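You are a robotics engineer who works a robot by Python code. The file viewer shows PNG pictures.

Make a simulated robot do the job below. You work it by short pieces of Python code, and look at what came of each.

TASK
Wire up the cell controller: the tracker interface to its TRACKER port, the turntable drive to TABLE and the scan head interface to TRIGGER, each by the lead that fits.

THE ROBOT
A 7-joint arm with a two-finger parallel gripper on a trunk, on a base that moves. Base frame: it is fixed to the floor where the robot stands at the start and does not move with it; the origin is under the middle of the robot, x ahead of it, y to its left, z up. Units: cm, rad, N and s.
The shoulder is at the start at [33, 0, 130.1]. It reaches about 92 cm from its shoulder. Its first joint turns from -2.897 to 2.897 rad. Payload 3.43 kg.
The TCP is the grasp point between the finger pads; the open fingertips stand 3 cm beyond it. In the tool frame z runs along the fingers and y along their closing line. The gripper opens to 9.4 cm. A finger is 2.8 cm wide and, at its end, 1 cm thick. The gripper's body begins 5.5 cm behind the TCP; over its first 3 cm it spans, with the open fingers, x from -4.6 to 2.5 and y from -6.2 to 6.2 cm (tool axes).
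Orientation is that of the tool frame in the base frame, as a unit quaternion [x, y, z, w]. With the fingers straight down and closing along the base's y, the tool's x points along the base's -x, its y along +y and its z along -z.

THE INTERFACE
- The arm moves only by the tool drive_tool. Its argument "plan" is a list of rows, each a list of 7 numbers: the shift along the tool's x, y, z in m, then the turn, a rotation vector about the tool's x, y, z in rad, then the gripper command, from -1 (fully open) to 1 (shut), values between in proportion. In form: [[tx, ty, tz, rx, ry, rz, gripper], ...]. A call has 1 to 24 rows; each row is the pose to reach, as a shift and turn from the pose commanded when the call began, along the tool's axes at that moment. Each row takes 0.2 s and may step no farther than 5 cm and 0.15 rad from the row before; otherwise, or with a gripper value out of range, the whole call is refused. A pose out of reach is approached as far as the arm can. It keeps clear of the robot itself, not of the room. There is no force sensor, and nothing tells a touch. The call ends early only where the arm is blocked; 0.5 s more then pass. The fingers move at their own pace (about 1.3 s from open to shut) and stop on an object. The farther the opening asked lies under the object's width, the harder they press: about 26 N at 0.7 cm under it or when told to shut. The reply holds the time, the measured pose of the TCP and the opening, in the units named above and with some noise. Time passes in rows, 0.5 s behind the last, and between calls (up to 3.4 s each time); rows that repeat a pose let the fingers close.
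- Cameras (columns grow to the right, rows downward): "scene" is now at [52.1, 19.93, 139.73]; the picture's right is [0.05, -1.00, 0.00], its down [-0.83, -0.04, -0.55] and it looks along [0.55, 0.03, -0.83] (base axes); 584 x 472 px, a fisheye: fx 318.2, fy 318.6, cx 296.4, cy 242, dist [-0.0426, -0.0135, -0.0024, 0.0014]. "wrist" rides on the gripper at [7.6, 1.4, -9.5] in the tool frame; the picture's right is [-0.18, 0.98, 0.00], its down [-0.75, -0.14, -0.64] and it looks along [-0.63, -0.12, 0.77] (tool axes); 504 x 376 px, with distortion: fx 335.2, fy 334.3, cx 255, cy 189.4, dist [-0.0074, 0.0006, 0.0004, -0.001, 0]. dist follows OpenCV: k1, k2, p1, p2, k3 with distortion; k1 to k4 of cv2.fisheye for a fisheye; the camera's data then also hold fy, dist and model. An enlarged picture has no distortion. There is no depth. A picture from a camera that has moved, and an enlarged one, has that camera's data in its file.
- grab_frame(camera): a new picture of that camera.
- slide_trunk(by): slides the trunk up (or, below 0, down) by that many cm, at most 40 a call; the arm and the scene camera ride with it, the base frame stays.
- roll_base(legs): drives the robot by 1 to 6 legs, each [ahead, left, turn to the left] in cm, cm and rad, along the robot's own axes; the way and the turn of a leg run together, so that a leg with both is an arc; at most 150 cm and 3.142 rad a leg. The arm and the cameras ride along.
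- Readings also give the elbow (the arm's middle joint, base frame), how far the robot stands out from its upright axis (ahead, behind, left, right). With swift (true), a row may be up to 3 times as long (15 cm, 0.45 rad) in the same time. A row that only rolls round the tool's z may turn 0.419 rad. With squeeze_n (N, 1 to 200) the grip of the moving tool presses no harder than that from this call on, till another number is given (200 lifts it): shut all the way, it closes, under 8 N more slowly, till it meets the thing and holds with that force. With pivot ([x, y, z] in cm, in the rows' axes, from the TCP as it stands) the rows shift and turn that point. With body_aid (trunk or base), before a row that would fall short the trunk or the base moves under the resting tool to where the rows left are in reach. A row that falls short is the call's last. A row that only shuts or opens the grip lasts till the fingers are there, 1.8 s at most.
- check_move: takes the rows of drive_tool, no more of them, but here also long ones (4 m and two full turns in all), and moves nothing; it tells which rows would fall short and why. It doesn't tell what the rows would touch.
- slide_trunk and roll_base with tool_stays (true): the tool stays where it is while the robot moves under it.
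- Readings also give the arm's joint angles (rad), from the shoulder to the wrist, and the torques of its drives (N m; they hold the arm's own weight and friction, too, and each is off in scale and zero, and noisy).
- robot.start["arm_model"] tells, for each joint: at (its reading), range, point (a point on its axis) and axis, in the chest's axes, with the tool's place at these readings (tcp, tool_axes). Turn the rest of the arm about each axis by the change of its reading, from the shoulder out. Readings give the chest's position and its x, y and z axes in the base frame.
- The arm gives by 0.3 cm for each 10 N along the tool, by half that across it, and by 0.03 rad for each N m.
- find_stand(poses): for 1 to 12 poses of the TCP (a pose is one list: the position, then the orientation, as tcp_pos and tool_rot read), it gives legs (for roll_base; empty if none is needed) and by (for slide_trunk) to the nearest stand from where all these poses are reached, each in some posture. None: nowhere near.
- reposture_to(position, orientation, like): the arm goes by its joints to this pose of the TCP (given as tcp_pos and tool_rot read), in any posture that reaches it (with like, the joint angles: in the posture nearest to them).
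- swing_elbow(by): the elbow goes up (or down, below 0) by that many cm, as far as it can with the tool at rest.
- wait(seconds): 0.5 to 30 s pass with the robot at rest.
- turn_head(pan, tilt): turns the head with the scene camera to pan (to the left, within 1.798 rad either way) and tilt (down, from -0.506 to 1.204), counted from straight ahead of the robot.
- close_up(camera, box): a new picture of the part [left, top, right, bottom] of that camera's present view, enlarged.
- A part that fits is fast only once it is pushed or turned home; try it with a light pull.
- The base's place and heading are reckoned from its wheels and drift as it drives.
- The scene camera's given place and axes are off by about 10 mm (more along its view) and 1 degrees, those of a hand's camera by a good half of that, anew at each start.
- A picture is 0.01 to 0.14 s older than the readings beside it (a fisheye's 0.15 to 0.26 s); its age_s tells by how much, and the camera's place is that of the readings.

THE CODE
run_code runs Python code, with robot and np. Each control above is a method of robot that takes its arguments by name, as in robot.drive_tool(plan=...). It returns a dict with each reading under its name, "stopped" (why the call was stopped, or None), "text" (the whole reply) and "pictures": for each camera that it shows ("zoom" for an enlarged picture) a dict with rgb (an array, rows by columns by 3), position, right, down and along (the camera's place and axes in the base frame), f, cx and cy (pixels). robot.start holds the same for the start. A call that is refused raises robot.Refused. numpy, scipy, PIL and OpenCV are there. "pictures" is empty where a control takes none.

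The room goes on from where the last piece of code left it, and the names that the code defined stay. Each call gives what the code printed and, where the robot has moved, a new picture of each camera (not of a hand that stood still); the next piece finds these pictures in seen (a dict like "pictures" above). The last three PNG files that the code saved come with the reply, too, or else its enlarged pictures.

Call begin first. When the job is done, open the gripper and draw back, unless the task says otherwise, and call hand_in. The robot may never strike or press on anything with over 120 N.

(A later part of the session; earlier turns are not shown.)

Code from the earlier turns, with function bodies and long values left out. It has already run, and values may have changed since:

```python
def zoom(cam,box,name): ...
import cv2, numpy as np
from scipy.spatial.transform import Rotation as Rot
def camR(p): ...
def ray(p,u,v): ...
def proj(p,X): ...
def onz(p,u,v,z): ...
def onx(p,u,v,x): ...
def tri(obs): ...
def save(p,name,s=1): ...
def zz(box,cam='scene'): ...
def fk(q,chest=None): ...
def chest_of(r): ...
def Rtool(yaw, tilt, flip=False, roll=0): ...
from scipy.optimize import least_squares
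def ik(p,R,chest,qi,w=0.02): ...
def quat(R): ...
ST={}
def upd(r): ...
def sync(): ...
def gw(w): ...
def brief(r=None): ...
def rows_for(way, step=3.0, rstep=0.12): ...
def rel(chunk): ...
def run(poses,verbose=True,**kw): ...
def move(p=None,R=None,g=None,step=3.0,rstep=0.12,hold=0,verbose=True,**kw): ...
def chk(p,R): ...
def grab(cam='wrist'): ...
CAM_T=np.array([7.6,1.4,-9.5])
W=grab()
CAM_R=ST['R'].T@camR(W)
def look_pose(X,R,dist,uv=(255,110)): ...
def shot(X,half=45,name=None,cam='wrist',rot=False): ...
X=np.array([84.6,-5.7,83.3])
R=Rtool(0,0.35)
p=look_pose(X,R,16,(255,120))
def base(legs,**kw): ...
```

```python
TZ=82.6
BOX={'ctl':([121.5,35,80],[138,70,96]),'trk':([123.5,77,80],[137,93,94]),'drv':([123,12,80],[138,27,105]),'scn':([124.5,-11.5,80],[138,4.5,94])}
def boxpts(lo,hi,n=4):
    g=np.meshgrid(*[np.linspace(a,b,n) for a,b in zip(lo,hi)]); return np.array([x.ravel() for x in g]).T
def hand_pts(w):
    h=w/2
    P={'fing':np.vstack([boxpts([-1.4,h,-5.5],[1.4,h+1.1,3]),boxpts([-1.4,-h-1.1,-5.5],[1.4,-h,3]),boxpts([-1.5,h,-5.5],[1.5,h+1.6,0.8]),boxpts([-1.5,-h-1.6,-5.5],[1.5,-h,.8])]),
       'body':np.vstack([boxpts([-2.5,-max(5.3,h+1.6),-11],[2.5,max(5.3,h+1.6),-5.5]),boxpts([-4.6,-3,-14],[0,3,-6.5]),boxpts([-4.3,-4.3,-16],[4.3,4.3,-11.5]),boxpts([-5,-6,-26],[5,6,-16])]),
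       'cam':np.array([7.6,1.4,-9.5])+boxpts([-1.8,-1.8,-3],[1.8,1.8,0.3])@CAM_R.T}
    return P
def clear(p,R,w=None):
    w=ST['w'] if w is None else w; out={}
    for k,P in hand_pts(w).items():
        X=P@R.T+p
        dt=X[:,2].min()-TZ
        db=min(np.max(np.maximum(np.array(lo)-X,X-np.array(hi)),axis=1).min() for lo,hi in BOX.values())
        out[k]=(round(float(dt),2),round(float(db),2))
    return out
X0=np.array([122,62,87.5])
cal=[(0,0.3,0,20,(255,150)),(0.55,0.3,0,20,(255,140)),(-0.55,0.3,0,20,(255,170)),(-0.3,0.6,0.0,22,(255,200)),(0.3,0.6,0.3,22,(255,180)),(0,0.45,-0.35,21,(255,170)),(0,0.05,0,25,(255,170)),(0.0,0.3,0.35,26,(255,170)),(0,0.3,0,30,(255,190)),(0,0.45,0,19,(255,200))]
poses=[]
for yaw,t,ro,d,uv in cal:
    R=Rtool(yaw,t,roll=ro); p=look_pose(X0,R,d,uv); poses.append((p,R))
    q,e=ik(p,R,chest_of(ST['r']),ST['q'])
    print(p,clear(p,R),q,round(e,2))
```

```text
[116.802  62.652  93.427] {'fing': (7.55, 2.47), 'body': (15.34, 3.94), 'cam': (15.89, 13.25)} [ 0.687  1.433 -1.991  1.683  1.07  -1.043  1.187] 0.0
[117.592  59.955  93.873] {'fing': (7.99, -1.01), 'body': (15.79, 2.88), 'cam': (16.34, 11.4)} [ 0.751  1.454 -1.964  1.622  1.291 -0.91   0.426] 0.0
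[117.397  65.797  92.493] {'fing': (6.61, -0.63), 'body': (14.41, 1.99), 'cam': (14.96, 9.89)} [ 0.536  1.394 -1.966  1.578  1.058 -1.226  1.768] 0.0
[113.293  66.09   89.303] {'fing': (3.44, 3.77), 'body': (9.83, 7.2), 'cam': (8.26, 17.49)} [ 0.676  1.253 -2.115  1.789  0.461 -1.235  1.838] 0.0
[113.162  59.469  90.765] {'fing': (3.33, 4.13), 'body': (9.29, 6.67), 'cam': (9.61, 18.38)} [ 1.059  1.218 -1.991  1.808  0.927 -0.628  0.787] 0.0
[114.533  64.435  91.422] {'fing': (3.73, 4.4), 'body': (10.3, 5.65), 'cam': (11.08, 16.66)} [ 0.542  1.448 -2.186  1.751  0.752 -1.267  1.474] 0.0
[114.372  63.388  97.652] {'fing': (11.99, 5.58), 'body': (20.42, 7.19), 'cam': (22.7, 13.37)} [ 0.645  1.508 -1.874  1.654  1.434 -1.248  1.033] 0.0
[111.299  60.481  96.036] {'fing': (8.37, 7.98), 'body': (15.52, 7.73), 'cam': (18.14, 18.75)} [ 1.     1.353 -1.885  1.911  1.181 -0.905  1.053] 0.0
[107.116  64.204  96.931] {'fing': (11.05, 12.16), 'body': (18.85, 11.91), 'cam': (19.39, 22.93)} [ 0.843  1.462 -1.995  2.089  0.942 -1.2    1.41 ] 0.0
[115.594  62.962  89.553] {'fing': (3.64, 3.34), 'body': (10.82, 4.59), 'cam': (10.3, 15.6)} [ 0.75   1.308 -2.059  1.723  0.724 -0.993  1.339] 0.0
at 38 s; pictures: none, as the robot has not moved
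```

```python
def path_clear(p,R,w=None):
    m=[1e9,1e9]
    for pp,RR,_ in rows_for([(p,R,0)],1.5,0.08):
        c=clear(pp,RR,w)
        m[0]=min(m[0],min(v[0] for v in c.values())); m[1]=min(m[1],min(v[1] for v in c.values()))
    return m
def smove(p=None,R=None,mt=1.5,mb=1.5,**kw):
    p=ST['cp'] if p is None else np.array(p,float); R=ST['cR'] if R is None else R
    m=path_clear(p,R)
    c0=clear(ST['cp'],ST['cR']); t0=min(v[0] for v in c0.values()); b0=min(v[1] for v in c0.values())
    if m[0]<min(mt,t0-0.05) or m[1]<min(mb,b0-0.05): raise RuntimeError(f'clearance {m}')
    return move(p,R,**kw)
cal=[(0,0.3,0,21,(255,150)),(0.55,0.3,0,25,(255,140)),(0.3,0.6,0.3,22,(255,180)),(-0.3,0.6,0.0,22,(255,200)),(-0.55,0.3,0,25,(255,170)),(0,0.45,-0.35,21,(255,170)),(0,0.05,0,25,(255,170)),(0.0,0.3,0.35,26,(255,170)),(0,0.3,0,30,(255,190)),(0,0.45,0,19,(255,200))]
CAL=[]
for yaw,t,ro,d,uv in cal:
    R=Rtool(yaw,t,roll=ro); p=look_pose(X0,R,d,uv)
    smove(p,R,hold=2)
    upd(robot.wait(seconds=0.5))
    z=shot(X0+[0,0.5,0],110); CAL.append(z)
def mosaic(ims,name,cols=3,s=1):
    ims=[i['rgb'] if isinstance(i,dict) else i for i in ims]
    h,w=ims[0].shape[:2]; rows=(len(ims)+cols-1)//cols
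    M=np.zeros((rows*h,cols*w,3),np.uint8)
    for i,im in enumerate(ims): M[i//cols*h:i//cols*h+im.shape[0],i%cols*w:i%cols*w+im.shape[1]]=im
    save(M,name,s)
mosaic(CAL,'a.png',3)
```

```text
t 40.3 p [115.94, 62.68, 93.92] cmd [116.04  62.75  94.06] dR [0.004 0.003 0.003] w 9.38 q [0.714, 1.424, -1.965, 1.73, 1.056, -1.08, 1.194] stop None
t 42.3 p [114.18, 58.4, 97.14] cmd [114.16  58.43  97.17] dR [ 0.001 -0.007  0.001] w 9.38 q [0.857, 1.559, -1.979, 1.82, 1.292, -0.908, 0.504] stop None
t 44.3 p [113.16, 59.66, 90.92] cmd [113.16  59.47  90.76] dR [ 0.005  0.002 -0.001] w 9.38 q [1.066, 1.218, -1.979, 1.824, 0.929, -0.644, 0.789] stop None
t 46.7 p [113.14, 66.04, 89.38] cmd [113.29  66.09  89.3 ] dR [ 0.004 -0.004 -0.001] w 9.38 q [0.766, 0.96, -1.861, 1.777, 0.305, -1.395, 1.522] stop None
t 48.4 p [114.2, 68.3, 95.49] cmd [114.28  68.36  95.45] dR [0.002 0.003 0.001] w 9.38 q [0.579, 1.028, -1.538, 1.709, 0.737, -1.682, 1.597] stop None
t 50.6 p [114.43, 64.26, 91.42] cmd [114.53  64.43  91.42] dR [-0.003 -0.005  0.001] w 9.38 q [0.658, 1.138, -1.885, 1.733, 0.531, -1.511, 1.176] stop None
t 52.9 p [114.33, 63.32, 97.57] cmd [114.37  63.39  97.65] dR [0.002 0.002 0.   ] w 9.38 q [0.675, 1.208, -1.552, 1.646, 1.171, -1.588, 0.944] stop None
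t 54.7 p [111.23, 60.46, 96.08] cmd [111.3   60.48  96.04] dR [-0.001  0.     0.002] w 9.38 q [1.031, 0.99, -1.567, 1.909, 1.028, -1.3, 0.862] stop None
t 56.5 p [107.16, 64.25, 96.87] cmd [107.12  64.2   96.93] dR [ 0.001 -0.001 -0.006] w 9.38 q [0.915, 1.068, -1.707, 2.08, 0.794, -1.576, 1.138] stop None
t 58.6 p [115.58, 62.87, 89.51] cmd [115.59  62.96  89.55] dR [ 0.002 -0.002  0.   ] w 9.38 q [0.822, 0.993, -1.745, 1.714, 0.593, -1.25, 1.026] stop None
at 59 s; pictures: scene, wrist, a.png
```

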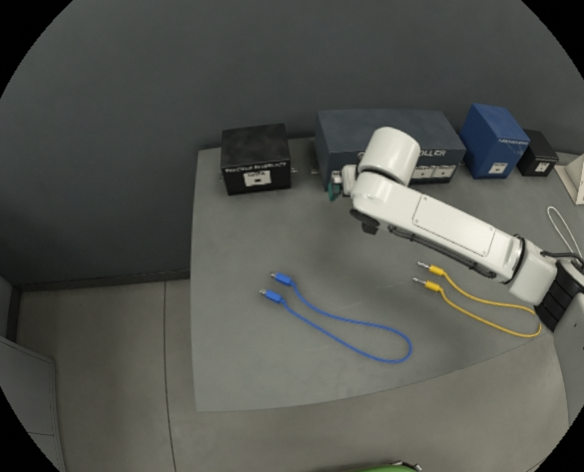

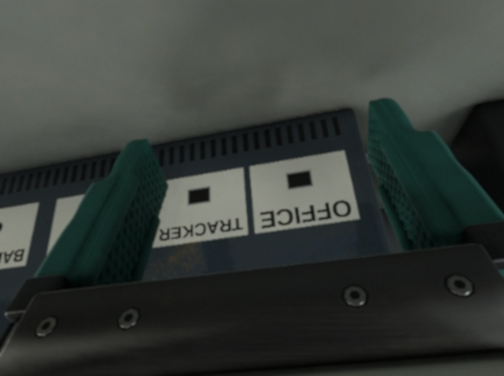

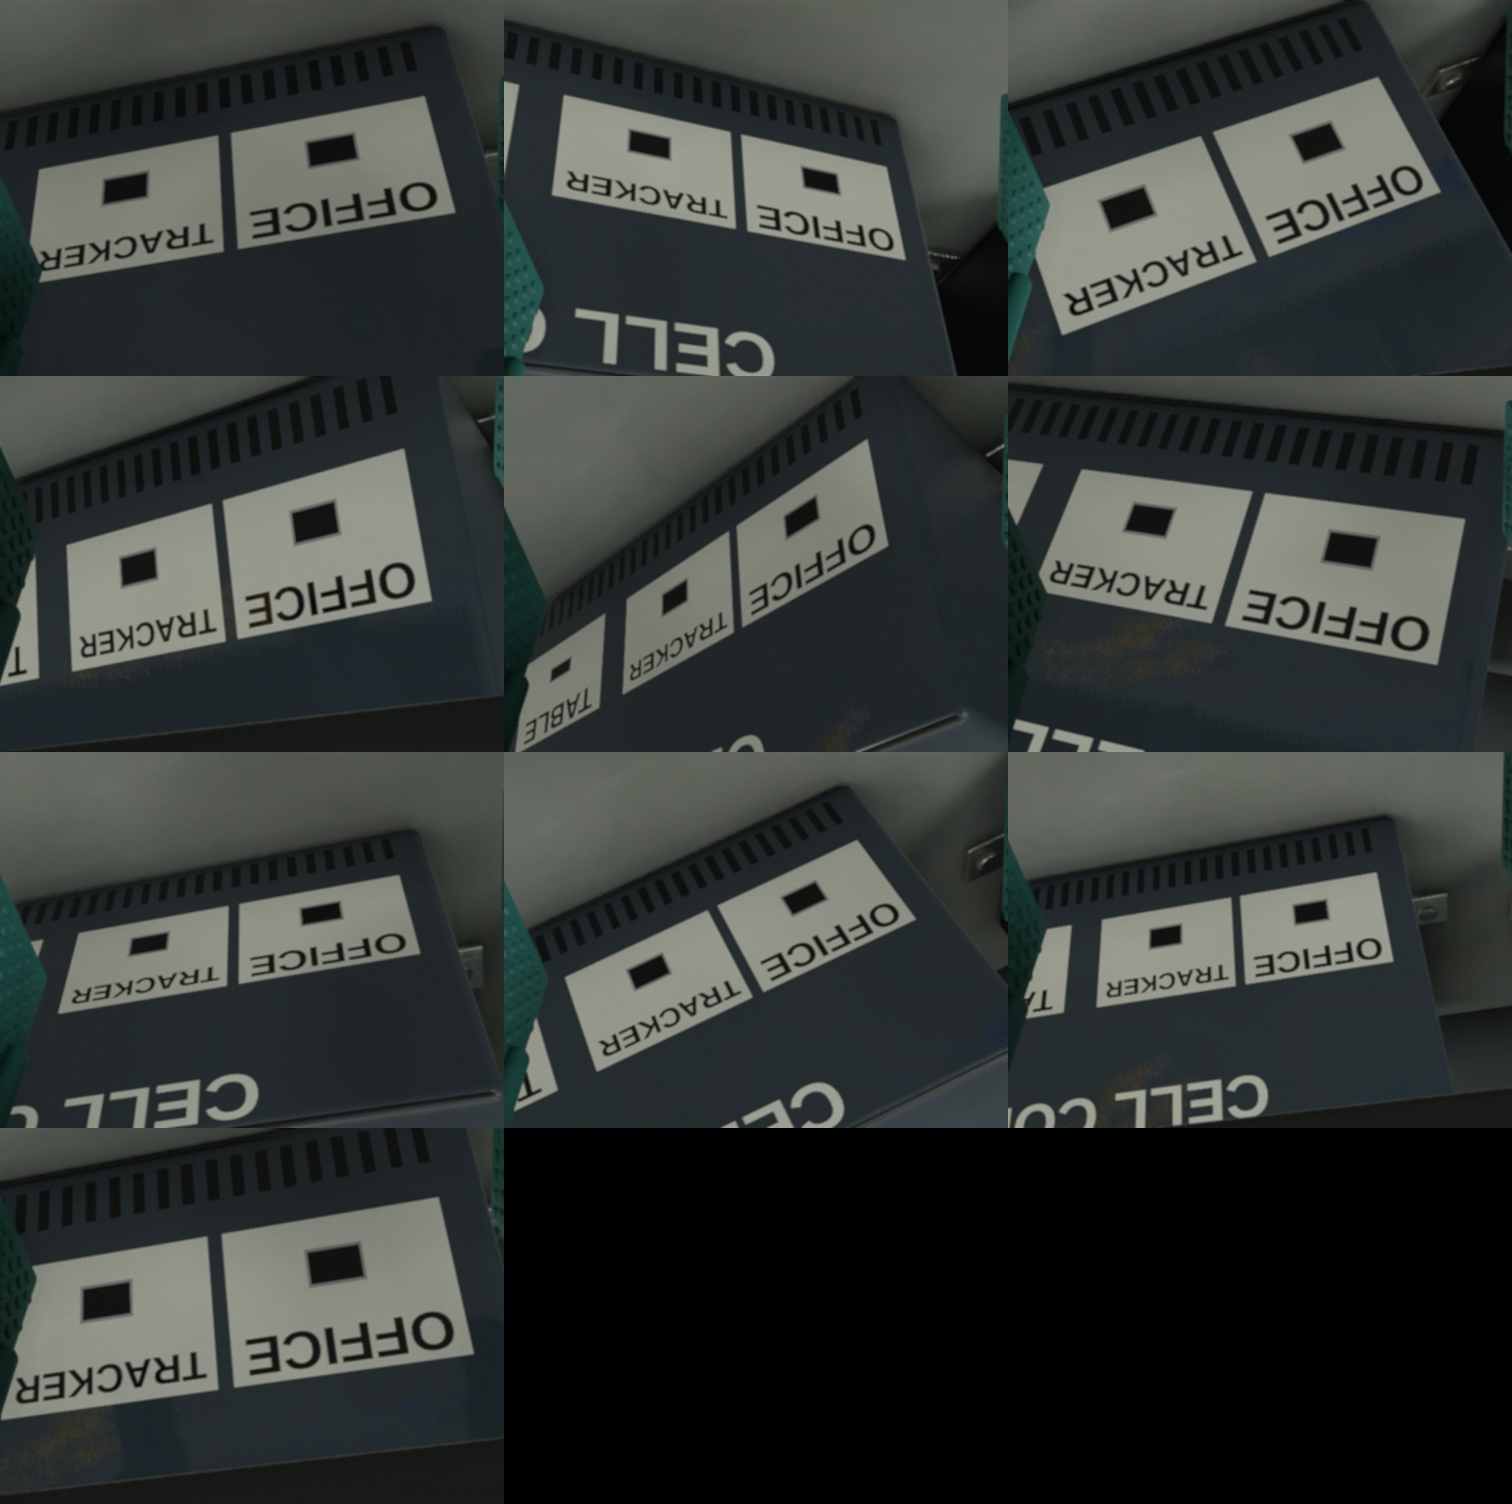

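```python
from scipy.ndimage import map_coordinates, gaussian_filter
def gray(p): return cv2.cvtColor(p['rgb'],cv2.COLOR_RGB2GRAY).astype(float)
def edge_pts(G,a,b,rad=4,n=30,sign=0,lo=0.12,hi=0.88):
    a=np.array(a,float);b=np.array(b,float);d=(b-a)/np.linalg.norm(b-a);nn=np.array([-d[1],d[0]])
    s=np.arange(-rad,rad+.01,.25);P=[]
    for t in np.linspace(lo,hi,n):
        c=a+(b-a)*t;xy=c[None]+s[:,None]*nn
        if xy[:,0].min()<0 or xy[:,1].min()<0 or xy[:,0].max()>G.shape[1]-1 or xy[:,1].max()>G.shape[0]-1: continue
        pr=map_coordinates(G,[xy[:,1],xy[:,0]],order=3,mode='nearest',prefilter=False);g=np.gradient(pr)
        g=np.abs(g) if sign==0 else g*sign
        i=np.argmax(g);w=np.clip(g-0.5*g[i],0,None);m=np.abs(s-s[i])<2.5;w=w*m
        if w.sum()>0: P.append(c+nn*(s*w).sum()/w.sum())
    return np.array(P)
def fit_line(P):
    vx,vy,x,y=cv2.fitLine(P.astype(np.float32),cv2.DIST_HUBER,0.2,0.001,0.001).ravel()
    nn=np.array([-vy,vx]);e=np.abs((P-[x,y])@nn);m=e<max(0.5,2*np.median(e))
    vx,vy,x,y=cv2.fitLine(P[m].astype(np.float32),cv2.DIST_L2,0,0.001,0.001).ravel()
    return np.array([-vy,vx,vy*x-vx*y],float)
def quad(p,C,rad=3,sign=0):
    G=gray(p);C=np.array(C,float)
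    for it in range(2):
        L=[fit_line(edge_pts(G,C[i],C[(i+1)%4],rad,sign=sign)) for i in range(4)]
        C=np.array([(lambda v:v[:2]/v[2])(np.cross(L[i-1],L[i])) for i in range(4)])
    return C
man=[([(38,169),(218,135),(223,252),(22,285)],[(231,133),(425,96),(455,212),(237,249)],[3]),
([(564,95),(730,132),(736,229),(552,194)],[(741,135),(886,167),(906,260),(748,231)],[]),
([(1012,199),(1201,136),(1256,262),(1062,335)],[(1213,132),(1379,77),(1441,193),(1269,257)],[0,3]),
([(66,545),(211,504),(226,641),(72,671)],[(222,501),(404,449),(431,601),(237,639)],[]),
([(626,598),(729,532),(734,632),(622,694)],[(736,526),(867,439),(888,546),(742,627)],[]),
([(1081,469),(1252,491),(1213,623),(1030,592)],[(1265,493),(1465,519),(1438,665),(1225,626)],[]),
([(78,933),(229,906),(227,986),(58,1013)],[(239,904),(400,875),(420,954),(238,984)],[]),
([(565,977),(709,910),(752,997),(597,1071)],[(717,906),(857,840),(916,919),(762,992)],[]),
([(1102,919),(1231,897),(1235,985),(1096,1007)],[(1240,896),(1377,872),(1393,961),(1245,984)],[]),
([(15,1269),(207,1236),(218,1389),(1,1419)],[(222,1234),(439,1197),(473,1354),(234,1387)],[0,3])]
OBS=[]
for i,(A,B,bad) in enumerate(man):
    off=np.array([i%3*504,i//3*376])
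    a=quad(CAL[i],np.array(A)-off,sign=1);b=quad(CAL[i],np.array(B)-off,sign=1)
    print(i,np.abs(np.vstack([a,b])-(np.array(A+B)-off)).max(1).round(1))
    for j,uv in enumerate(np.vstack([a,b])):
        if j not in bad: OBS.append((i,j,uv))
def corr(p,x):
    R=camR(p); 
    U,_,Vt=np.linalg.svd(R);R=U@Vt
    R2=R@Rot.from_rotvec(x[3:6]).as_matrix()
    q=dict(p); q['position']=p['position']+R@x[:3]; q['right'],q['down'],q['along']=R2.T
    return q
X8=np.array([tri([(CAL[i],*uv) for i,jj,uv in OBS if jj==j])[0] for j in range(8)])
print(X8)
def res(x):
    X=x[6:30].reshape(8,3);cs=[corr(c,x[:6]) for c in CAL]
    return np.concatenate([proj(cs[i],X[j])-uv for i,j,uv in OBS])
x0=np.r_[np.zeros(6),X8.ravel()]
print('rms0',np.sqrt((res(x0)**2).mean()))
s=least_squares(res,x0);print('rms',np.sqrt((s.fun**2).mean()),s.x[:6]);print(s.x[6:].reshape(8,3))
for i in range(10):
    e=np.array([s.fun[2*k:2*k+2] for k,o in enumerate(OBS) if o[0]==i]);print(i,e.mean(0),e.std(0), CAL[i]['tR'].T@(CAL[i]['position']-CAL[i]['tp']), Rot.from_matrix(CAM_R.T@CAL[i]['tR'].T@camR(CAL[i])).as_rotvec())
print(CAL[0]['f'])
```

```text
0 [0.6 0.3 0.8 1.5 0.8 0.7 0.4 0.3]
1 [0.9 0.7 0.4 0.9 1.4 0.8 0.4 1.2]
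2 [2.2 0.7 0.6 0.3 1.  1.2 1.3 0.5]
3 [0.5 1.2 0.4 0.6 1.2 1.2 0.8 0.1]
4 [0.3 1.9 0.4 0.5 0.7 1.  0.6 0.4]
5 [0.4 0.5 1.8 2.3 0.6 0.7 1.  0.8]
6 [0.5 0.8 0.5 0.9 0.7 1.1 0.6 0.4]
7 [1.  1.8 0.7 0.8 0.9 0.9 0.1 0.9]
8 [0.5 0.3 0.7 0.3 0.8 0.6 0.3 0.2]
9 [3.7 0.2 0.6 6.9 1.1 0.8 0.9 0.5]
[[122.047  56.11   85.421]
 [121.918  61.586  85.356]
 [121.9    61.567  89.499]
 [122.026  56.069  89.551]
 [121.904  61.948  85.36 ]
 [121.709  67.467  85.384]
 [121.687  67.459  89.525]
 [121.885  61.933  89.502]]
rms0 3.2085076274976165
rms 1.957889166732161 [-0.381 -0.099 -0.719  0.008  0.004 -0.018]
[[121.913  55.65   85.09 ]
 [121.713  61.3    84.966]
 [121.712  61.336  89.254]
 [121.916  55.672  89.364]
 [121.696  61.674  84.963]
 [121.443  67.378  84.907]
 [121.437  67.42   89.201]
 [121.694  61.714  89.25 ]]
0 [-1.359  1.   ] [0.145 0.135] [ 7.464  1.603 -9.526] [ 0.     0.001 -0.001]
1 [2.291 1.53 ] [0.334 0.59 ] [ 7.519  1.403 -9.426] [ 0.005  0.002 -0.001]
2 [ 1.095 -0.493] [0.261 0.476] [ 7.638  1.212 -9.396] [ 0.002  0.002 -0.002]
3 [ 0.878 -3.055] [0.301 0.541] [ 7.525  1.52  -9.446] [ 0.004  0.    -0.   ]
4 [ 0.474 -1.609] [0.48  0.538] [ 7.535  1.478 -9.445] [0.005 0.002 0.002]
5 [-0.354 -2.347] [0.532 0.639] [ 7.501  1.611 -9.519] [ 0.002  0.002 -0.001]
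6 [-3.633 -0.954] [0.45 0.26] [ 7.432  1.64  -9.517] [0.001 0.002 0.   ]
7 [-1.522  0.692] [0.463 0.279] [ 7.56   1.503 -9.41 ] [0.004 0.003 0.   ]
8 [1.618 1.836] [0.527 0.467] [ 7.589  1.203 -9.452] [ 0.004  0.003 -0.   ]
9 [0.818 4.477] [0.544 0.431] [ 7.605  1.555 -9.432] [0.006 0.001 0.001]
765.0
at 59 s; pictures: none, as the robot has not moved
```

```python
import time
t0=time.time()
for i in range(4):
    p=grab(); z=zz([200,150,300,230],'wrist'); print(p['position'],p['along'],z['position'],z['along'],z['f'],z['cx'],z['cy'])
print(time.time()-t0)
for i in range(6):
    r=upd(robot.wait(seconds=0.5)); p=grab(); print(r['t'],r['tcp_pos'],r['tool_rot'],r['joint angles'],r['chest position'],p['position'],p['along'])
print(time.time()-t0)
```

```text
[104.62  64.4   94.69] [ 0.901 -0.117 -0.417] [104.62  64.4   94.69] [ 0.901 -0.117 -0.417] 1572.0 275.2 185.2
[104.62  64.4   94.69] [ 0.901 -0.117 -0.417] [104.62  64.4   94.69] [ 0.901 -0.117 -0.417] 1572.0 275.2 185.2
[104.62  64.4   94.69] [ 0.901 -0.117 -0.417] [104.62  64.4   94.69] [ 0.901 -0.117 -0.417] 1572.0 275.2 185.2
[104.62  64.4   94.69] [ 0.901 -0.117 -0.417] [104.62  64.4   94.69] [ 0.901 -0.117 -0.417] 1572.0 275.2 185.2
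4.375679016113281
59.6 [115.58, 62.85, 89.52] [0.0, 0.975, 0.001, 0.224] [0.822, 0.993, -1.745, 1.714, 0.592, -1.251, 1.026] [56.8, 61.74, 130.67] [104.62  64.4   94.7 ] [ 0.901 -0.117 -0.417]
60.1 [115.58, 62.85, 89.52] [0.0, 0.975, 0.001, 0.224] [0.822, 0.993, -1.745, 1.714, 0.592, -1.251, 1.026] [56.8, 61.74, 130.67] [104.62  64.39  94.7 ] [ 0.901 -0.117 -0.417]
60.6 [115.58, 62.85, 89.52] [0.0, 0.975, 0.001, 0.224] [0.822, 0.993, -1.745, 1.714, 0.592, -1.251, 1.026] [56.8, 61.74, 130.67] [104.62  64.4   94.7 ] [ 0.901 -0.117 -0.417]
61.2 [115.58, 62.85, 89.52] [0.0, 0.975, 0.001, 0.224] [0.822, 0.993, -1.745, 1.714, 0.592, -1.251, 1.026] [56.8, 61.74, 130.67] [104.62  64.4   94.7 ] [ 0.901 -0.117 -0.417]
61.7 [115.58, 62.85, 89.52] [0.0, 0.975, 0.001, 0.224] [0.822, 0.993, -1.745, 1.714, 0.592, -1.251, 1.026] [56.8, 61.74, 130.67] [104.62  64.39  94.7 ] [ 0.901 -0.117 -0.417]
62.2 [115.58, 62.85, 89.52] [0.0, 0.975, 0.001, 0.224] [0.822, 0.993, -1.745, 1.714, 0.592, -1.251, 1.026] [56.8, 61.74, 130.67] [104.62  64.4   94.7 ] [ 0.901 -0.117 -0.417]
11.827061176300049
at 62 s; pictures: scene, wrist, 089_zoom.png, 091_zoom.png, 093_zoom.png
```

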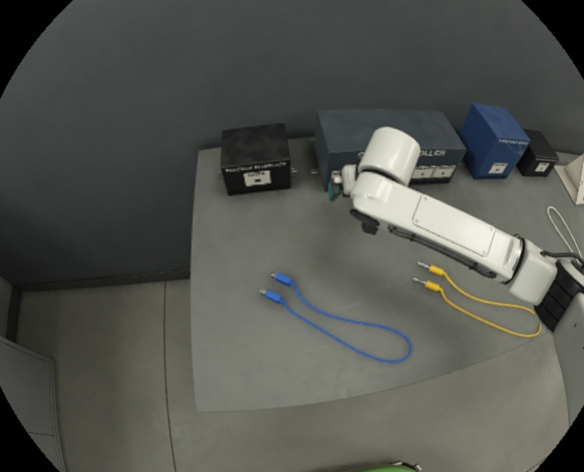

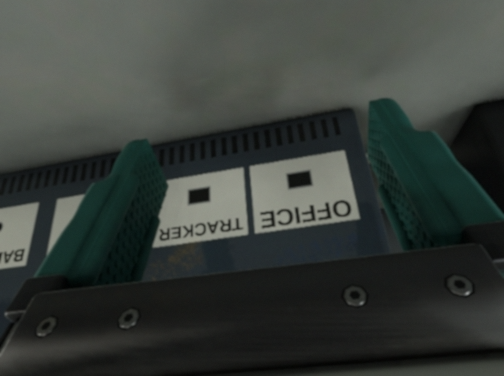

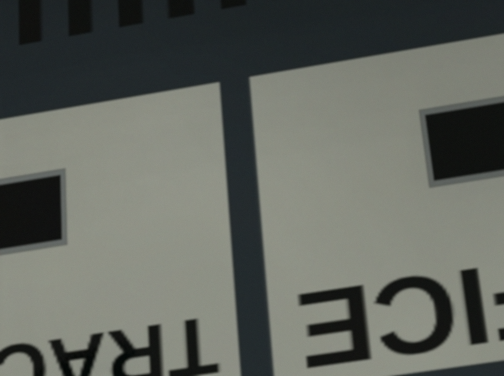

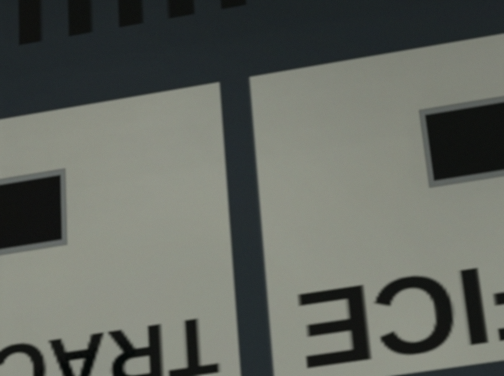

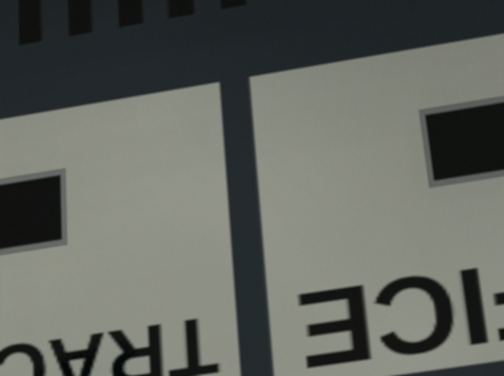

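```python
def orth(R):
    U,_,Vt=np.linalg.svd(R);return U@Vt
CAM_R=orth(CAM_R)
cmdposes=[]
for yaw,t,ro,d,uv in cal:
    R=Rtool(yaw,t,roll=ro); cmdposes.append((look_pose(X0,R,d,uv),R))
def withpose(c,p,R):
    q=dict(c);q['position']=p+R@CAM_T;q['right'],q['down'],q['along']=(R@CAM_R).T;return q
srcs={'cam':CAL,'tool':[withpose(c,c['tp'],c['tR']) for c in CAL],'cmd':[withpose(c,*cp) for c,cp in zip(CAL,cmdposes)]}
srcs['avg']=[]
for a,b in zip(srcs['cam'],srcs['tool']):
    q=dict(a);q['position']=(a['position']+b['position'])/2;q['right'],q['down'],q['along']=orth(camR(a)+camR(b)).T;srcs['avg'].append(q)
for nm,C in srcs.items():
  for ef in (0,1):
    def res(x):
        X=x[6:30].reshape(8,3);cs=[corr(c,x[:6]) for c in C]
        if ef:
            for c in cs: c['f']=c['f']*(1+x[30])
        return np.concatenate([proj(cs[i],X[j])-uv for i,j,uv in OBS])
    s=least_squares(res,np.r_[x0,[0]*ef]);print(nm,ef,'rms',np.sqrt((s.fun**2).mean()).round(2),s.x[:6],s.x[30:], s.x[6:9],np.linalg.norm(s.x[6:9]-s.x[9:12]))
for c,cp in zip(CAL,cmdposes): print(c['tp']-cp[0], c['position']-cp[0]-cp[1]@CAM_T, Rot.from_matrix(c['tR']@cp[1].T).as_rotvec(), Rot.from_matrix(camR(c)@CAM_R.T@cp[1].T).as_rotvec())
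```

```text
cam 0 rms 1.96 [-0.381 -0.099 -0.719  0.008  0.004 -0.018] [] [121.913  55.65   85.09 ] 5.654780412769224
cam 1 rms 1.95 [-0.376 -0.106 -0.443  0.008  0.004 -0.018] [-0.015] [121.905  55.617  85.094] 5.677493534043481
tool 0 rms 1.82 [-0.083  0.199 -0.777  0.019 -0.009  0.015] [] [121.578  55.574  85.113] 5.685140927942738
tool 1 rms 1.79 [-0.08   0.179 -0.204  0.018 -0.01   0.013] [-0.03] [121.56   55.505  85.121] 5.73296282409018
cmd 0 rms 1.02 [-0.085 -0.23  -0.341  0.009 -0.008 -0.002] [] [121.785  55.687  84.997] 5.595643847871696
cmd 1 rms 1.01 [-0.085 -0.225 -0.532  0.01  -0.008 -0.001] [0.01] [121.79   55.71   84.994] 5.580045937652789
avg 0 rms 1.35 [-0.225  0.052 -0.692  0.014 -0.002 -0.002] [] [121.752  55.628  85.107] 5.65804293834085
avg 1 rms 1.33 [-0.221  0.041 -0.326  0.013 -0.003 -0.003] [-0.019] [121.741  55.584  85.112] 5.688426442511753
[-0.098 -0.074 -0.115] [ 0.03   0.096 -0.034] [0.004 0.001 0.001] [0.003 0.001 0.002]
[ 0.028 -0.037 -0.034] [ 0.063  0.022 -0.143] [ 0.001 -0.006 -0.001] [-0.001 -0.002  0.001]
[-0.022  0.201  0.156] [0.05  0.064 0.001] [ 0.005  0.002 -0.001] [0.004 0.002 0.002]
[-0.153 -0.06   0.087] [-0.04   0.023  0.058] [ 0.004 -0.004 -0.001] [ 0.006 -0.001 -0.   ]
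[-0.074 -0.07   0.031] [ 0.028 -0.046 -0.008] [-0.001  0.     0.001] [0.004 0.002 0.002]
[-0.114 -0.155 -0.002] [-0.048  0.06  -0.052] [-0.001 -0.003  0.001] [-0.001 -0.     0.002]
[-0.042 -0.059 -0.081] [ 0.144  0.181 -0.04 ] [0.    0.002 0.   ] [0.002 0.003 0.001]
[-0.059 -0.051  0.044] [0.009 0.106 0.018] [-0.004  0.001 -0.001] [-0.001  0.003  0.003]
[ 0.044  0.045 -0.071] [ 0.082 -0.115 -0.1  ] [ 0.003  0.001 -0.006] [ 0.005  0.004 -0.002]
[-0.014 -0.102 -0.033] [ 0.001  0.038 -0.112] [ 0.002 -0.002  0.   ] [0.004 0.004 0.001]
at 62 s; pictures: none, as the robot has not moved
```

```python
HE=np.array([-0.085,-0.23,-0.341,0.009,-0.008,-0.002])
def fixcam(z):
    q=corr(withpose(z,z['cp'],z['cR']),HE)
    for k in ('position','right','down','along'): z[k]=q[k]
    return z
for c,cp in zip(CAL,cmdposes): c['cp'],c['cR']=cp; c['gpos']=c['position'].copy(); c['gR']=camR(c)
def shot(X,half=45,name=None,cam='wrist',s=None):
    p=grab(cam)
    if cam=='wrist': p['cp']=ST['cp'].copy();p['cR']=ST['cR'].copy();fixcam(p)
    u,v=proj(p,X)
    Wd,Hd=(504,376) if cam=='wrist' else (584,472)
    hx=half; hy=half*376/504 if cam=='wrist' else half
    u=float(np.clip(u,hx,Wd-hx)); v=float(np.clip(v,hy,Hd-hy))
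    z=zz([u-hx,v-hy,u+hx,v+hy],cam)
    z['tp']=ST['p'].copy(); z['tR']=ST['R'].copy(); z['q']=ST['q'].copy(); z['cp']=ST['cp'].copy(); z['cR']=ST['cR'].copy(); z['gpos']=z['position'].copy(); z['gR']=camR(z)
    if cam=='wrist': fixcam(z)
    if name: save(z,name,s or (2 if cam=='wrist' else 1.5))
    return z
XD=np.array([124.2,85.0,87])
TRK=[]
smove([110,75,95],Rtool(0,0.35))
for yaw,t,ro,d,uv in [(0,0.35,0,19,(255,170)),(0.5,0.35,0,23,(255,150)),(-0.4,0.35,0,23,(255,170)),(0,0.1,0,22,(255,170))]:
    R=Rtool(yaw,t,roll=ro); p=look_pose(XD,R,d,uv)
    smove(p,R,hold=3); TRK.append(shot(XD,75))
mosaic(TRK,'a.png',2)
XB=np.array([99.0,81.5,83.4])
R=Rtool(1.0,0.0); p=look_pose(XB,R,22,(255,140)); print(p)
smove([108,82,98],Rtool(0.3,0.1)); smove(p,R,hold=3)
BL=[shot(XB,70,'b.png')]
```

```text
t 63.6 p [109.95, 74.95, 95.1] cmd [110.  75.  95.] dR [ 0.002 -0.004 -0.002] w 9.38 q [0.613, 1.011, -1.656, 1.904, 0.675, -1.567, 1.257] stop None
t 65.4 p [118.72, 85.71, 91.09] cmd [118.88  85.72  91.14] dR [ 0.002 -0.004  0.   ] w 9.38 q [0.164, 1.077, -1.541, 1.311, 0.754, -1.335, 1.208] stop None
t 67.1 p [116.79, 82.08, 94.51] cmd [116.83  82.07  94.46] dR [ 0.001 -0.005  0.001] w 9.38 q [0.394, 1.136, -1.614, 1.573, 0.902, -1.262, 0.723] stop None
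t 69.4 p [116.62, 89.3, 93.48] cmd [116.7   89.44  93.34] dR [ 0.004  0.    -0.002] w 9.38 q [0.016, 1.089, -1.468, 1.258, 0.733, -1.531, 1.635] stop None
t 70.9 p [118.0, 86.14, 94.55] cmd [118.07  86.05  94.54] dR [-0.    -0.004  0.002] w 9.38 q [0.079, 1.15, -1.396, 1.182, 1.028, -1.511, 1.058] stop None
[96.332 78.744 92.616]
t 72.2 p [107.9, 81.92, 97.97] cmd [108.  82.  98.] dR [ 0.006 -0.002 -0.004] w 9.38 q [0.398, 1.093, -1.496, 1.799, 1.03, -1.684, 1.023] stop None
t 74.2 p [96.25, 78.74, 92.52] cmd [96.33 78.74 92.62] dR [ 0.001 -0.002 -0.001] w 9.38 q [0.599, 1.068, -1.787, 2.112, 1.031, -1.658, 0.531] stop None
at 74 s; pictures: scene, wrist, a.png, b.png
```

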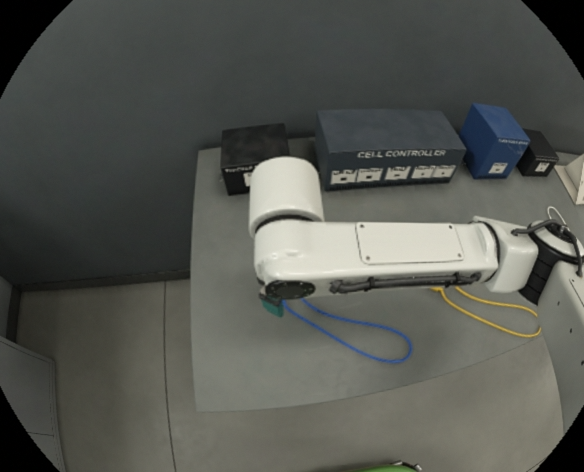

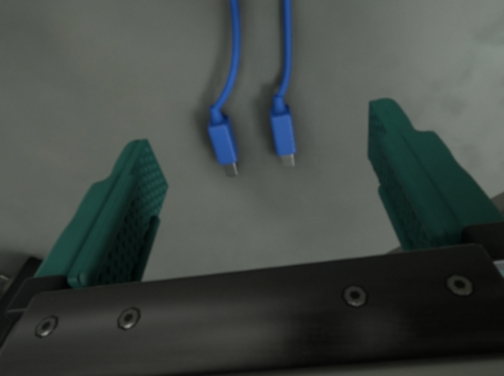

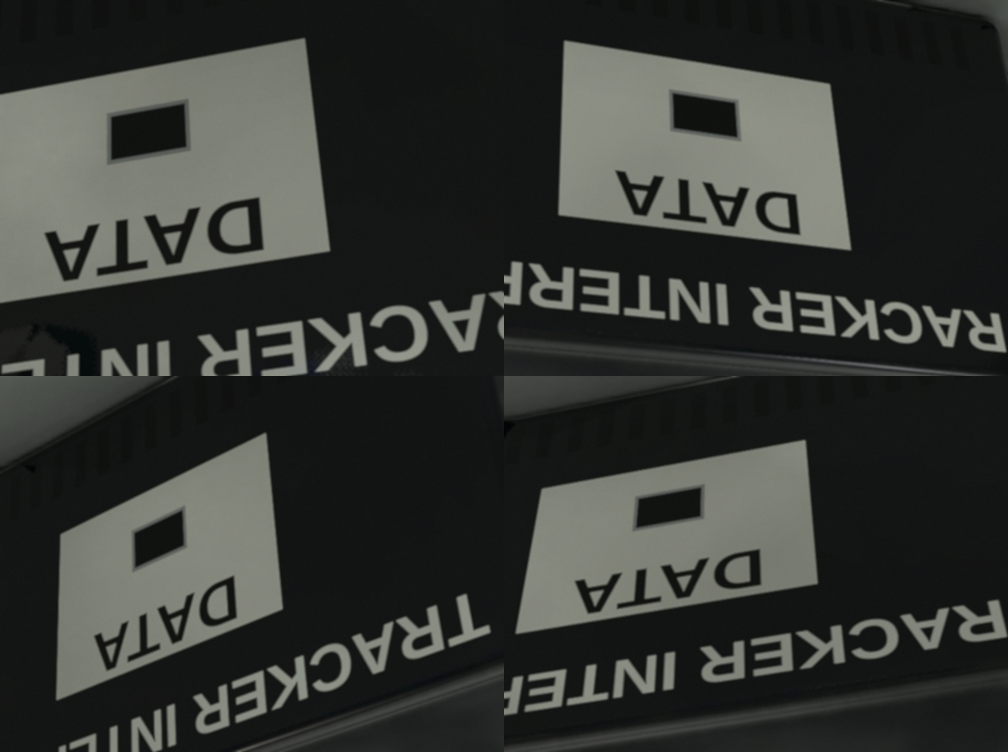

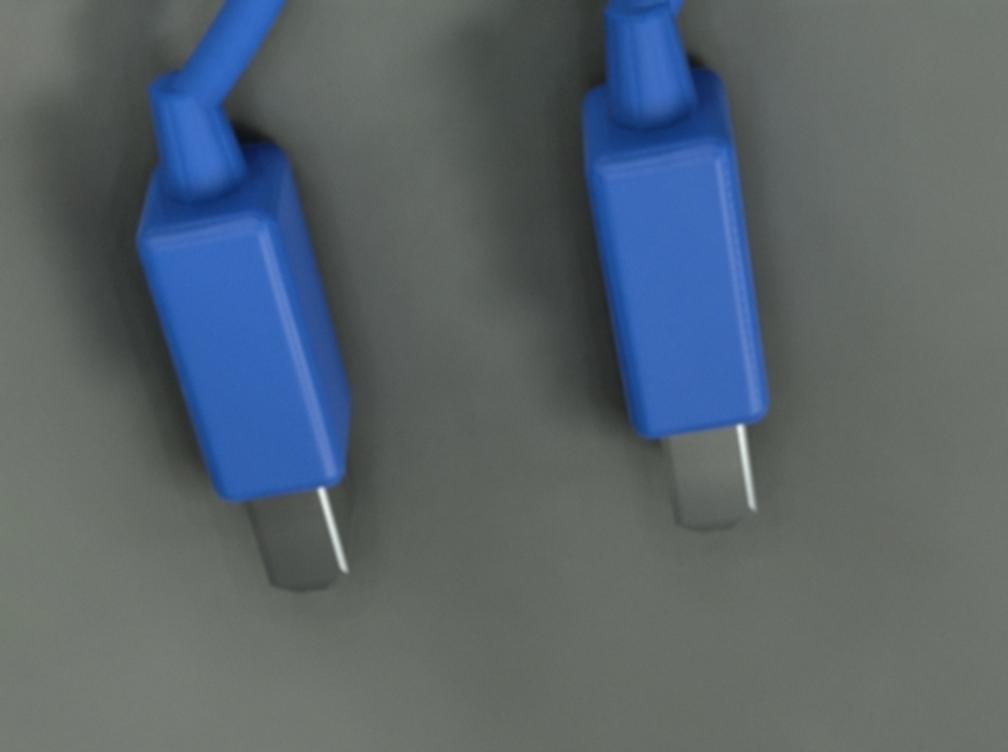

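```python
for yaw,t,ro,d,uv in [(-0.5,0.2,0,20,(255,140)),(-1.3,0.15,0,20,(255,140)),(0.3,0.0,0,20,(255,100)),(1.7,0.0,0,20,(255,140)),(2.6,0.15,0,20,(255,140))]:
    R=Rtool(yaw,t,roll=ro); p=look_pose(XB,R,d,uv)
    q,e=ik(p,R,chest_of(ST['r']),ST['q']); print(q,e,clear(p,R))
    smove(p,R,hold=3,rstep=0.14); BL.append(shot(XB,70))
mosaic(BL[:4],'a.png',2,1.5); mosaic(BL[4:],'b.png',2,1.5)
```

```text
[ 0.411  0.655 -1.585  2.002  0.496 -1.964  1.858] 2.6191422448963845e-05 {'fing': (4.4, 21.38), 'body': (12.52, 21.5), 'cam': (13.77, 31.25)}
t 77.1 p [95.61, 83.93, 90.16] cmd [95.61 83.99 90.22] dR [-0.001 -0.002 -0.002] w 9.38 q [0.429, 0.901, -1.775, 2.037, 0.709, -1.81, 2.084] stop None
[ 0.277  0.8   -1.492  1.832  0.761 -1.944  2.697] 1.3555692946461298e-05 {'fing': (4.65, 16.49), 'body': (12.89, 16.48), 'cam': (14.48, 23.06)}
t 79.0 p [98.4, 85.33, 90.35] cmd [98.52 85.33 90.42] dR [-0.     0.002 -0.001] w 9.38 q [0.297, 0.88, -1.576, 1.841, 0.84, -1.878, 2.761] stop None
[ 0.493  1.109 -1.772  2.003  1.07  -1.595  1.238] 3.0374482519122434e-05 {'fing': (6.41, 19.98), 'body': (14.91, 16.72), 'cam': (17.51, 29.18)}
t 82.1 p [97.98, 81.45, 92.01] cmd [98.23 81.46 92.01] dR [-0.     0.     0.003] w 9.38 q [0.492, 1.143, -1.799, 2.007, 1.089, -1.559, 1.25] stop None
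[ 0.506  1.33  -1.965  2.016  1.173 -1.335 -0.108] 2.9298088898628316e-05 {'fing': (5.31, 16.27), 'body': (13.81, 16.11), 'cam': (16.42, 21.23)}
t 84.8 p [98.66, 78.64, 91.05] cmd [98.8  78.72 90.91] dR [ 0.002 -0.001 -0.   ] w 9.38 q [0.506, 1.342, -1.976, 2.018, 1.178, -1.319, -0.105] stop None
[ 0.47   1.352 -1.921  1.829  1.405 -1.244 -1.216] 3.0574032960386816e-05 {'fing': (4.65, 14.3), 'body': (12.89, 10.41), 'cam': (14.48, 8.8)}
t 86.9 p [101.88, 79.0, 90.45] cmd [101.98  79.05  90.42] dR [ 0.004 -0.001 -0.001] w 9.38 q [0.457, 1.396, -1.962, 1.833, 1.435, -1.185, -1.211] stop None
at 87 s; pictures: scene, wrist, a.png, b.png
```

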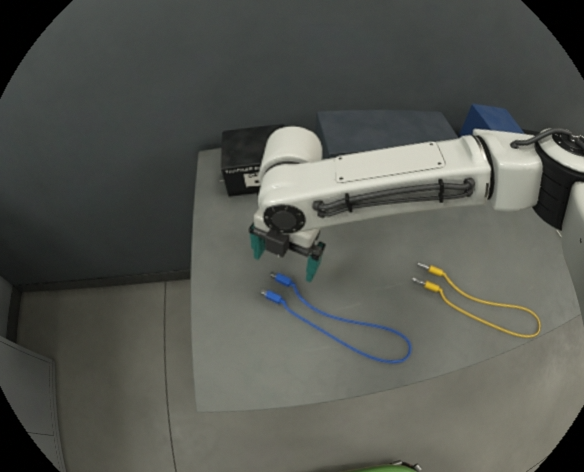

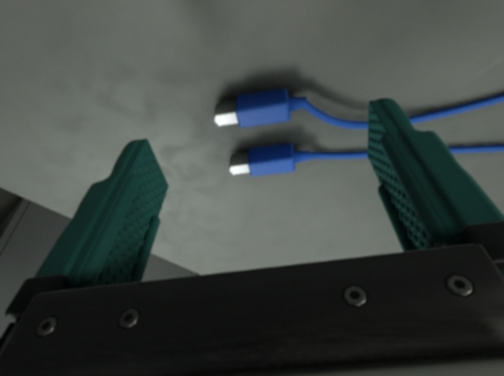

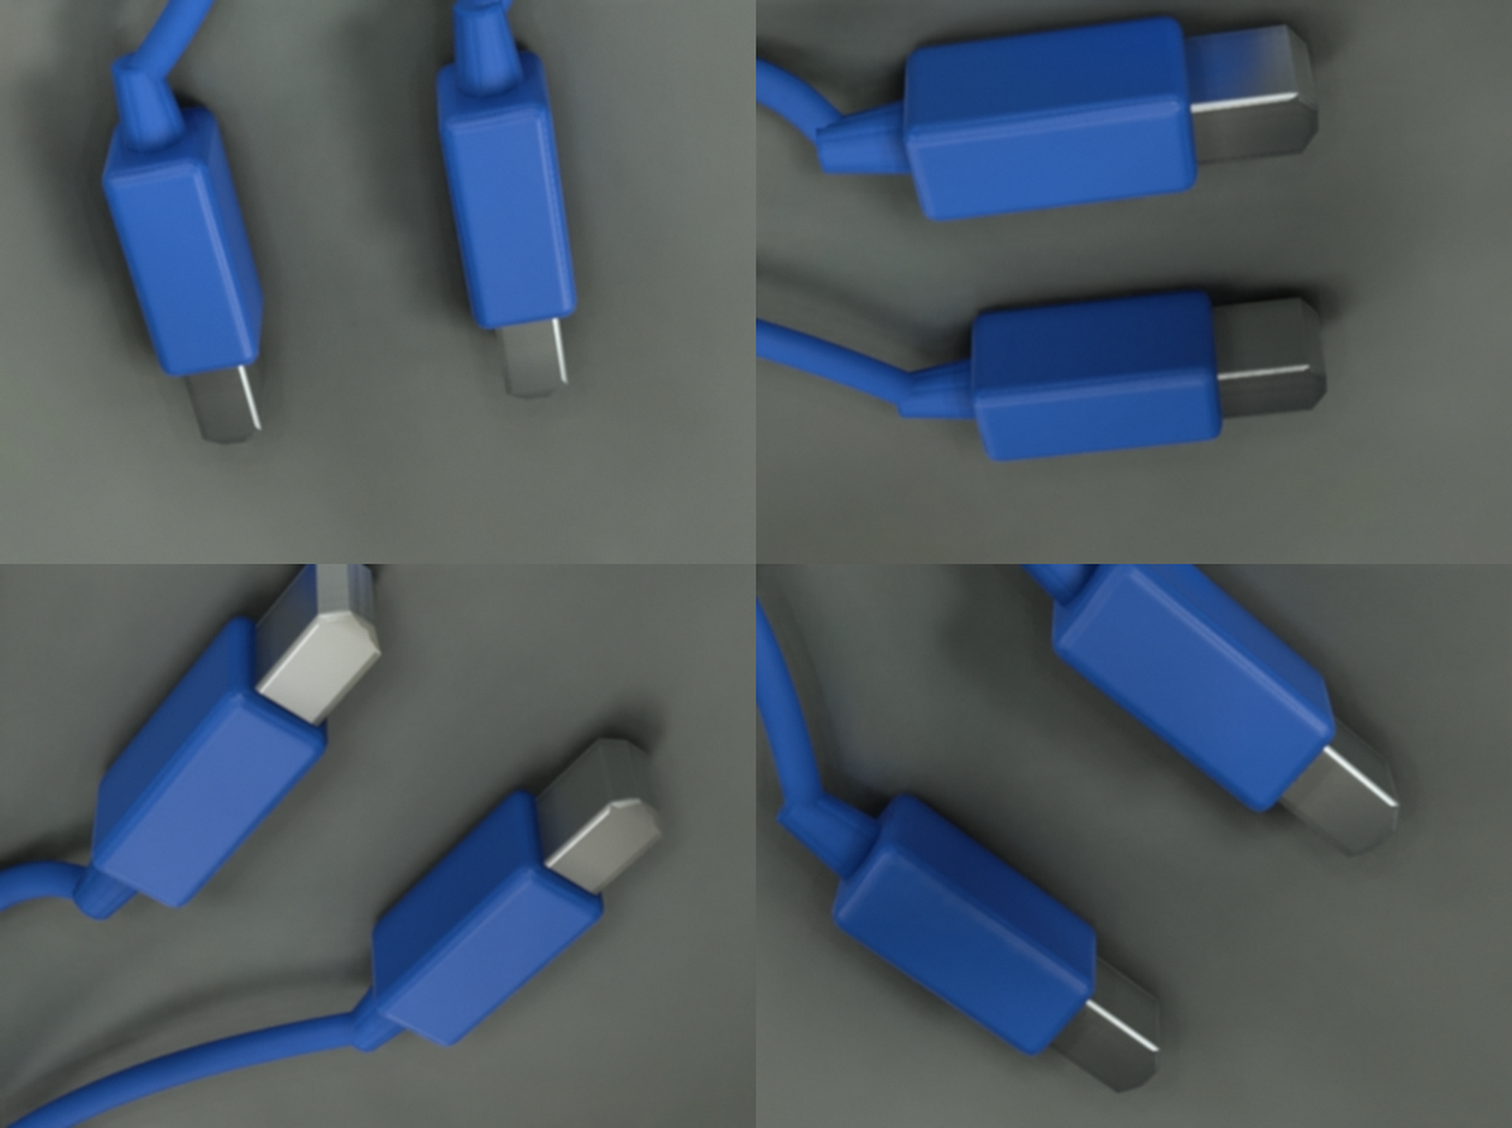

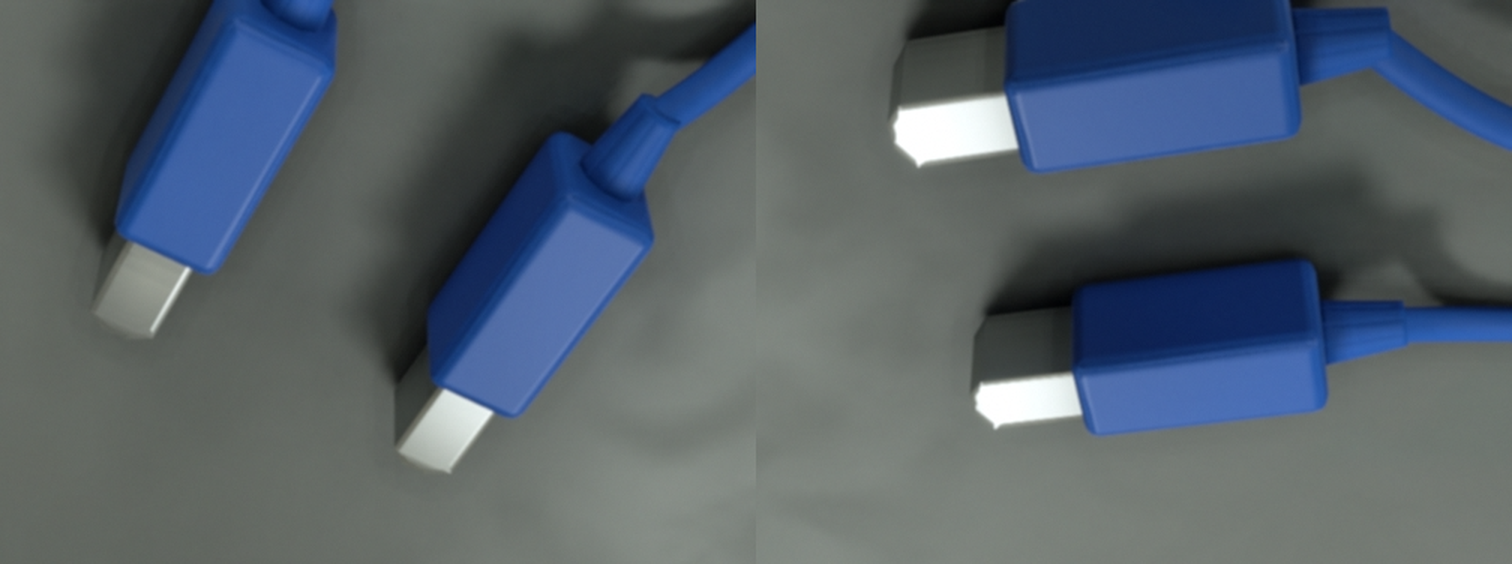

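```python
from scipy.spatial import ConvexHull
def fib(n):
    i=np.arange(n)+.5;ph=np.arccos(1-2*i/n);th=np.pi*(1+5**.5)*i
    return np.c_[np.cos(th)*np.sin(ph),np.sin(th)*np.sin(ph),np.cos(ph)]
def pin(p,X):
    c=(np.atleast_2d(X)-p['position'])@camR(p)
    return np.c_[c[:,0]/c[:,2]*p['f']+p['cx'],c[:,1]/c[:,2]*p['f']+p['cy']],c[:,2]
def core(kind,dims):
    if kind=='box':
        L,W,H,r=dims
        return np.array([[x,y,z] for x in (-r,-L+r) for y in (-W/2+r,W/2-r) for z in (-H/2+r,H/2-r)]),r
    L,D,r=dims;a=np.linspace(0,2*np.pi,48,endpoint=False)
    return np.vstack([np.c_[np.full(48,x),(D/2-r)*np.cos(a),(D/2-r)*np.sin(a)] for x in (-r,-L+r)]),r
def support(p,c,R,kind,dims,N):
    P,r=core(kind,dims);uv,z=pin(p,P@R.T+c)
    xn=(uv-[p['cx'],p['cy']])/p['f']
    k=np.sqrt(1+(xn@N.T)**2)
    return (uv@N.T+(r*p['f']/z)[:,None]*k).max(0)
SPH=fib(150)
def outline(p,c,R,kind,dims):
    P,r=core(kind,dims);sp=SPH if kind=='box' else fib(40)
    Q=(P[:,None]+r*sp[None]).reshape(-1,3);uv,_=pin(p,Q@R.T+c)
    return uv[ConvexHull(uv).vertices]
def score(p,col):
    I=p['rgb'].astype(float);R_,G_,B_=I[...,0],I[...,1],I[...,2]
    if col=='blue': return np.clip((B_-(R_+G_)/2)/(I.sum(2)/3+25),0,None)
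    if col=='yellow': return np.clip((R_-B_)/(I.sum(2)/3+25),0,None)
    return I.mean(2)/100
def find_edges(p,S,c,R,kind,dims,rad,thr,sp=4):
    H=outline(p,c,R,kind,dims);H2=np.roll(H,-1,0);seg=np.linalg.norm(H2-H,axis=1);cum=np.r_[0,np.cumsum(seg)]
    out=[];s=np.arange(-rad,rad+.01,.5)
    for t in np.arange(0,cum[-1],sp):
        i=min(np.searchsorted(cum,t,'right')-1,len(H)-1);d=(H2[i]-H[i])/seg[i];n=np.array([d[1],-d[0]]);x=H[i]+d*(t-cum[i])
        xy=x+s[:,None]*n
        if xy.min()<1 or xy[:,0].max()>S.shape[1]-2 or xy[:,1].max()>S.shape[0]-2: continue
        pr=map_coordinates(S,[xy[:,1],xy[:,0]],order=1);g=-np.gradient(pr)
        j=np.argmax(g)
        if j<3 or j>len(s)-4: continue
        a,b=max(0,j-7),min(len(s)-1,j+7)
        if pr[a]-pr[b]<thr: continue
        w=np.clip(g-.5*g[j],0,None)*(np.abs(s-s[j])<3)
        out.append(np.r_[x+n*(s*w).sum()/w.sum(),n,seg[i]])
    return np.array(out).reshape(-1,5)
def sil_res(p,E,c,R,kind,dims):
    # signed distance of edge points to the model outline
    if len(E)==0: return np.zeros(0)
    P,r=core(kind,dims);uv,z=pin(p,P@R.T+c);h=ConvexHull(uv).vertices
    A=uv[h];B=np.roll(A,-1,0);xn=(uv-[p['cx'],p['cy']])/p['f']
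    ra=(r*p['f']/z)[h];rb=np.roll(ra,-1)
    D=B-A;L2=(D**2).sum(1)+1e-12;Q=E[:,None,:2]-A[None];t=np.clip((Q*D).sum(2)/L2,0,1)
    V=Q-t[...,None]*D;dist=np.linalg.norm(V,axis=2);j=dist.argmin(1);ii=np.arange(len(E))
    inside=((Q[...,0]*D[:,1]-Q[...,1]*D[:,0])<0).all(1)
    return np.where(inside,-1,1)*dist[ii,j]-(ra[j]*(1-t[ii,j])+rb[j]*t[ii,j])
def Rplug(yaw,pitch=0,roll=0): return Rot.from_euler('ZYX',[yaw,-pitch,roll]).as_matrix()
def draw(p,items,s=1.5,pts=None):
    im=cv2.resize(p['rgb'],None,fx=s,fy=s,interpolation=cv2.INTER_CUBIC)
    for it in items:
        cv2.polylines(im,[np.round(((it+.5)*s-.5)*16).astype(np.int32)],True,(255,0,0),1,cv2.LINE_AA,4)
    if pts is not None:
        for e in pts: cv2.circle(im,tuple(np.round((np.array(e[:2])+.5)*s-.5).astype(int).tolist()),1,(0,255,0),-1)
    return im
# rough: top-front centre and top-rear centre
f1,_=tri([(BL[0],280/2,490/2),(BL[1],1190/1.5-504,140/1.5),(BL[2],285/1.5,718/1.5-376)]);r1,_=tri([(BL[0],205/2,232/2),(BL[1],920/1.5-504,170/1.5),(BL[2],135/1.5,880/1.5-376)])
print(f1,r1)
f1,e=tri([(BL[0],280/2,490/2),(BL[1],1215/1.5-504,403/1.5),(BL[2],563/1.5,888/1.5-376)]);r1,e2=tri([(BL[0],205/2,232/2),(BL[1],985/1.5-504,425/1.5),(BL[2],415/1.5,1025/1.5-376)])
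print(f1,r1,e,e2)
f2,e=tri([(BL[0],700/2,425/2),(BL[1],1190/1.5-504,140/1.5),(BL[2],285/1.5,718/1.5-376)]);r2,e2=tri([(BL[0],660/2,160/2),(BL[1],920/1.5-504,170/1.5),(BL[2],135/1.5,880/1.5-376)])
print(f2,r2,e,e2)
```

```text
[99.511 81.886 82.246] [97.801 79.42  82.419]
[101.281  80.958  83.376] [99.783 78.593 83.365] [0.134, 0.044, 0.092] [0.112, 0.067, 0.047]
[97.931 83.155 83.34 ] [96.371 80.809 83.395] [0.111, 0.067, 0.052] [0.143, 0.076, 0.072]
at 87 s; pictures: none, as the robot has not moved
```

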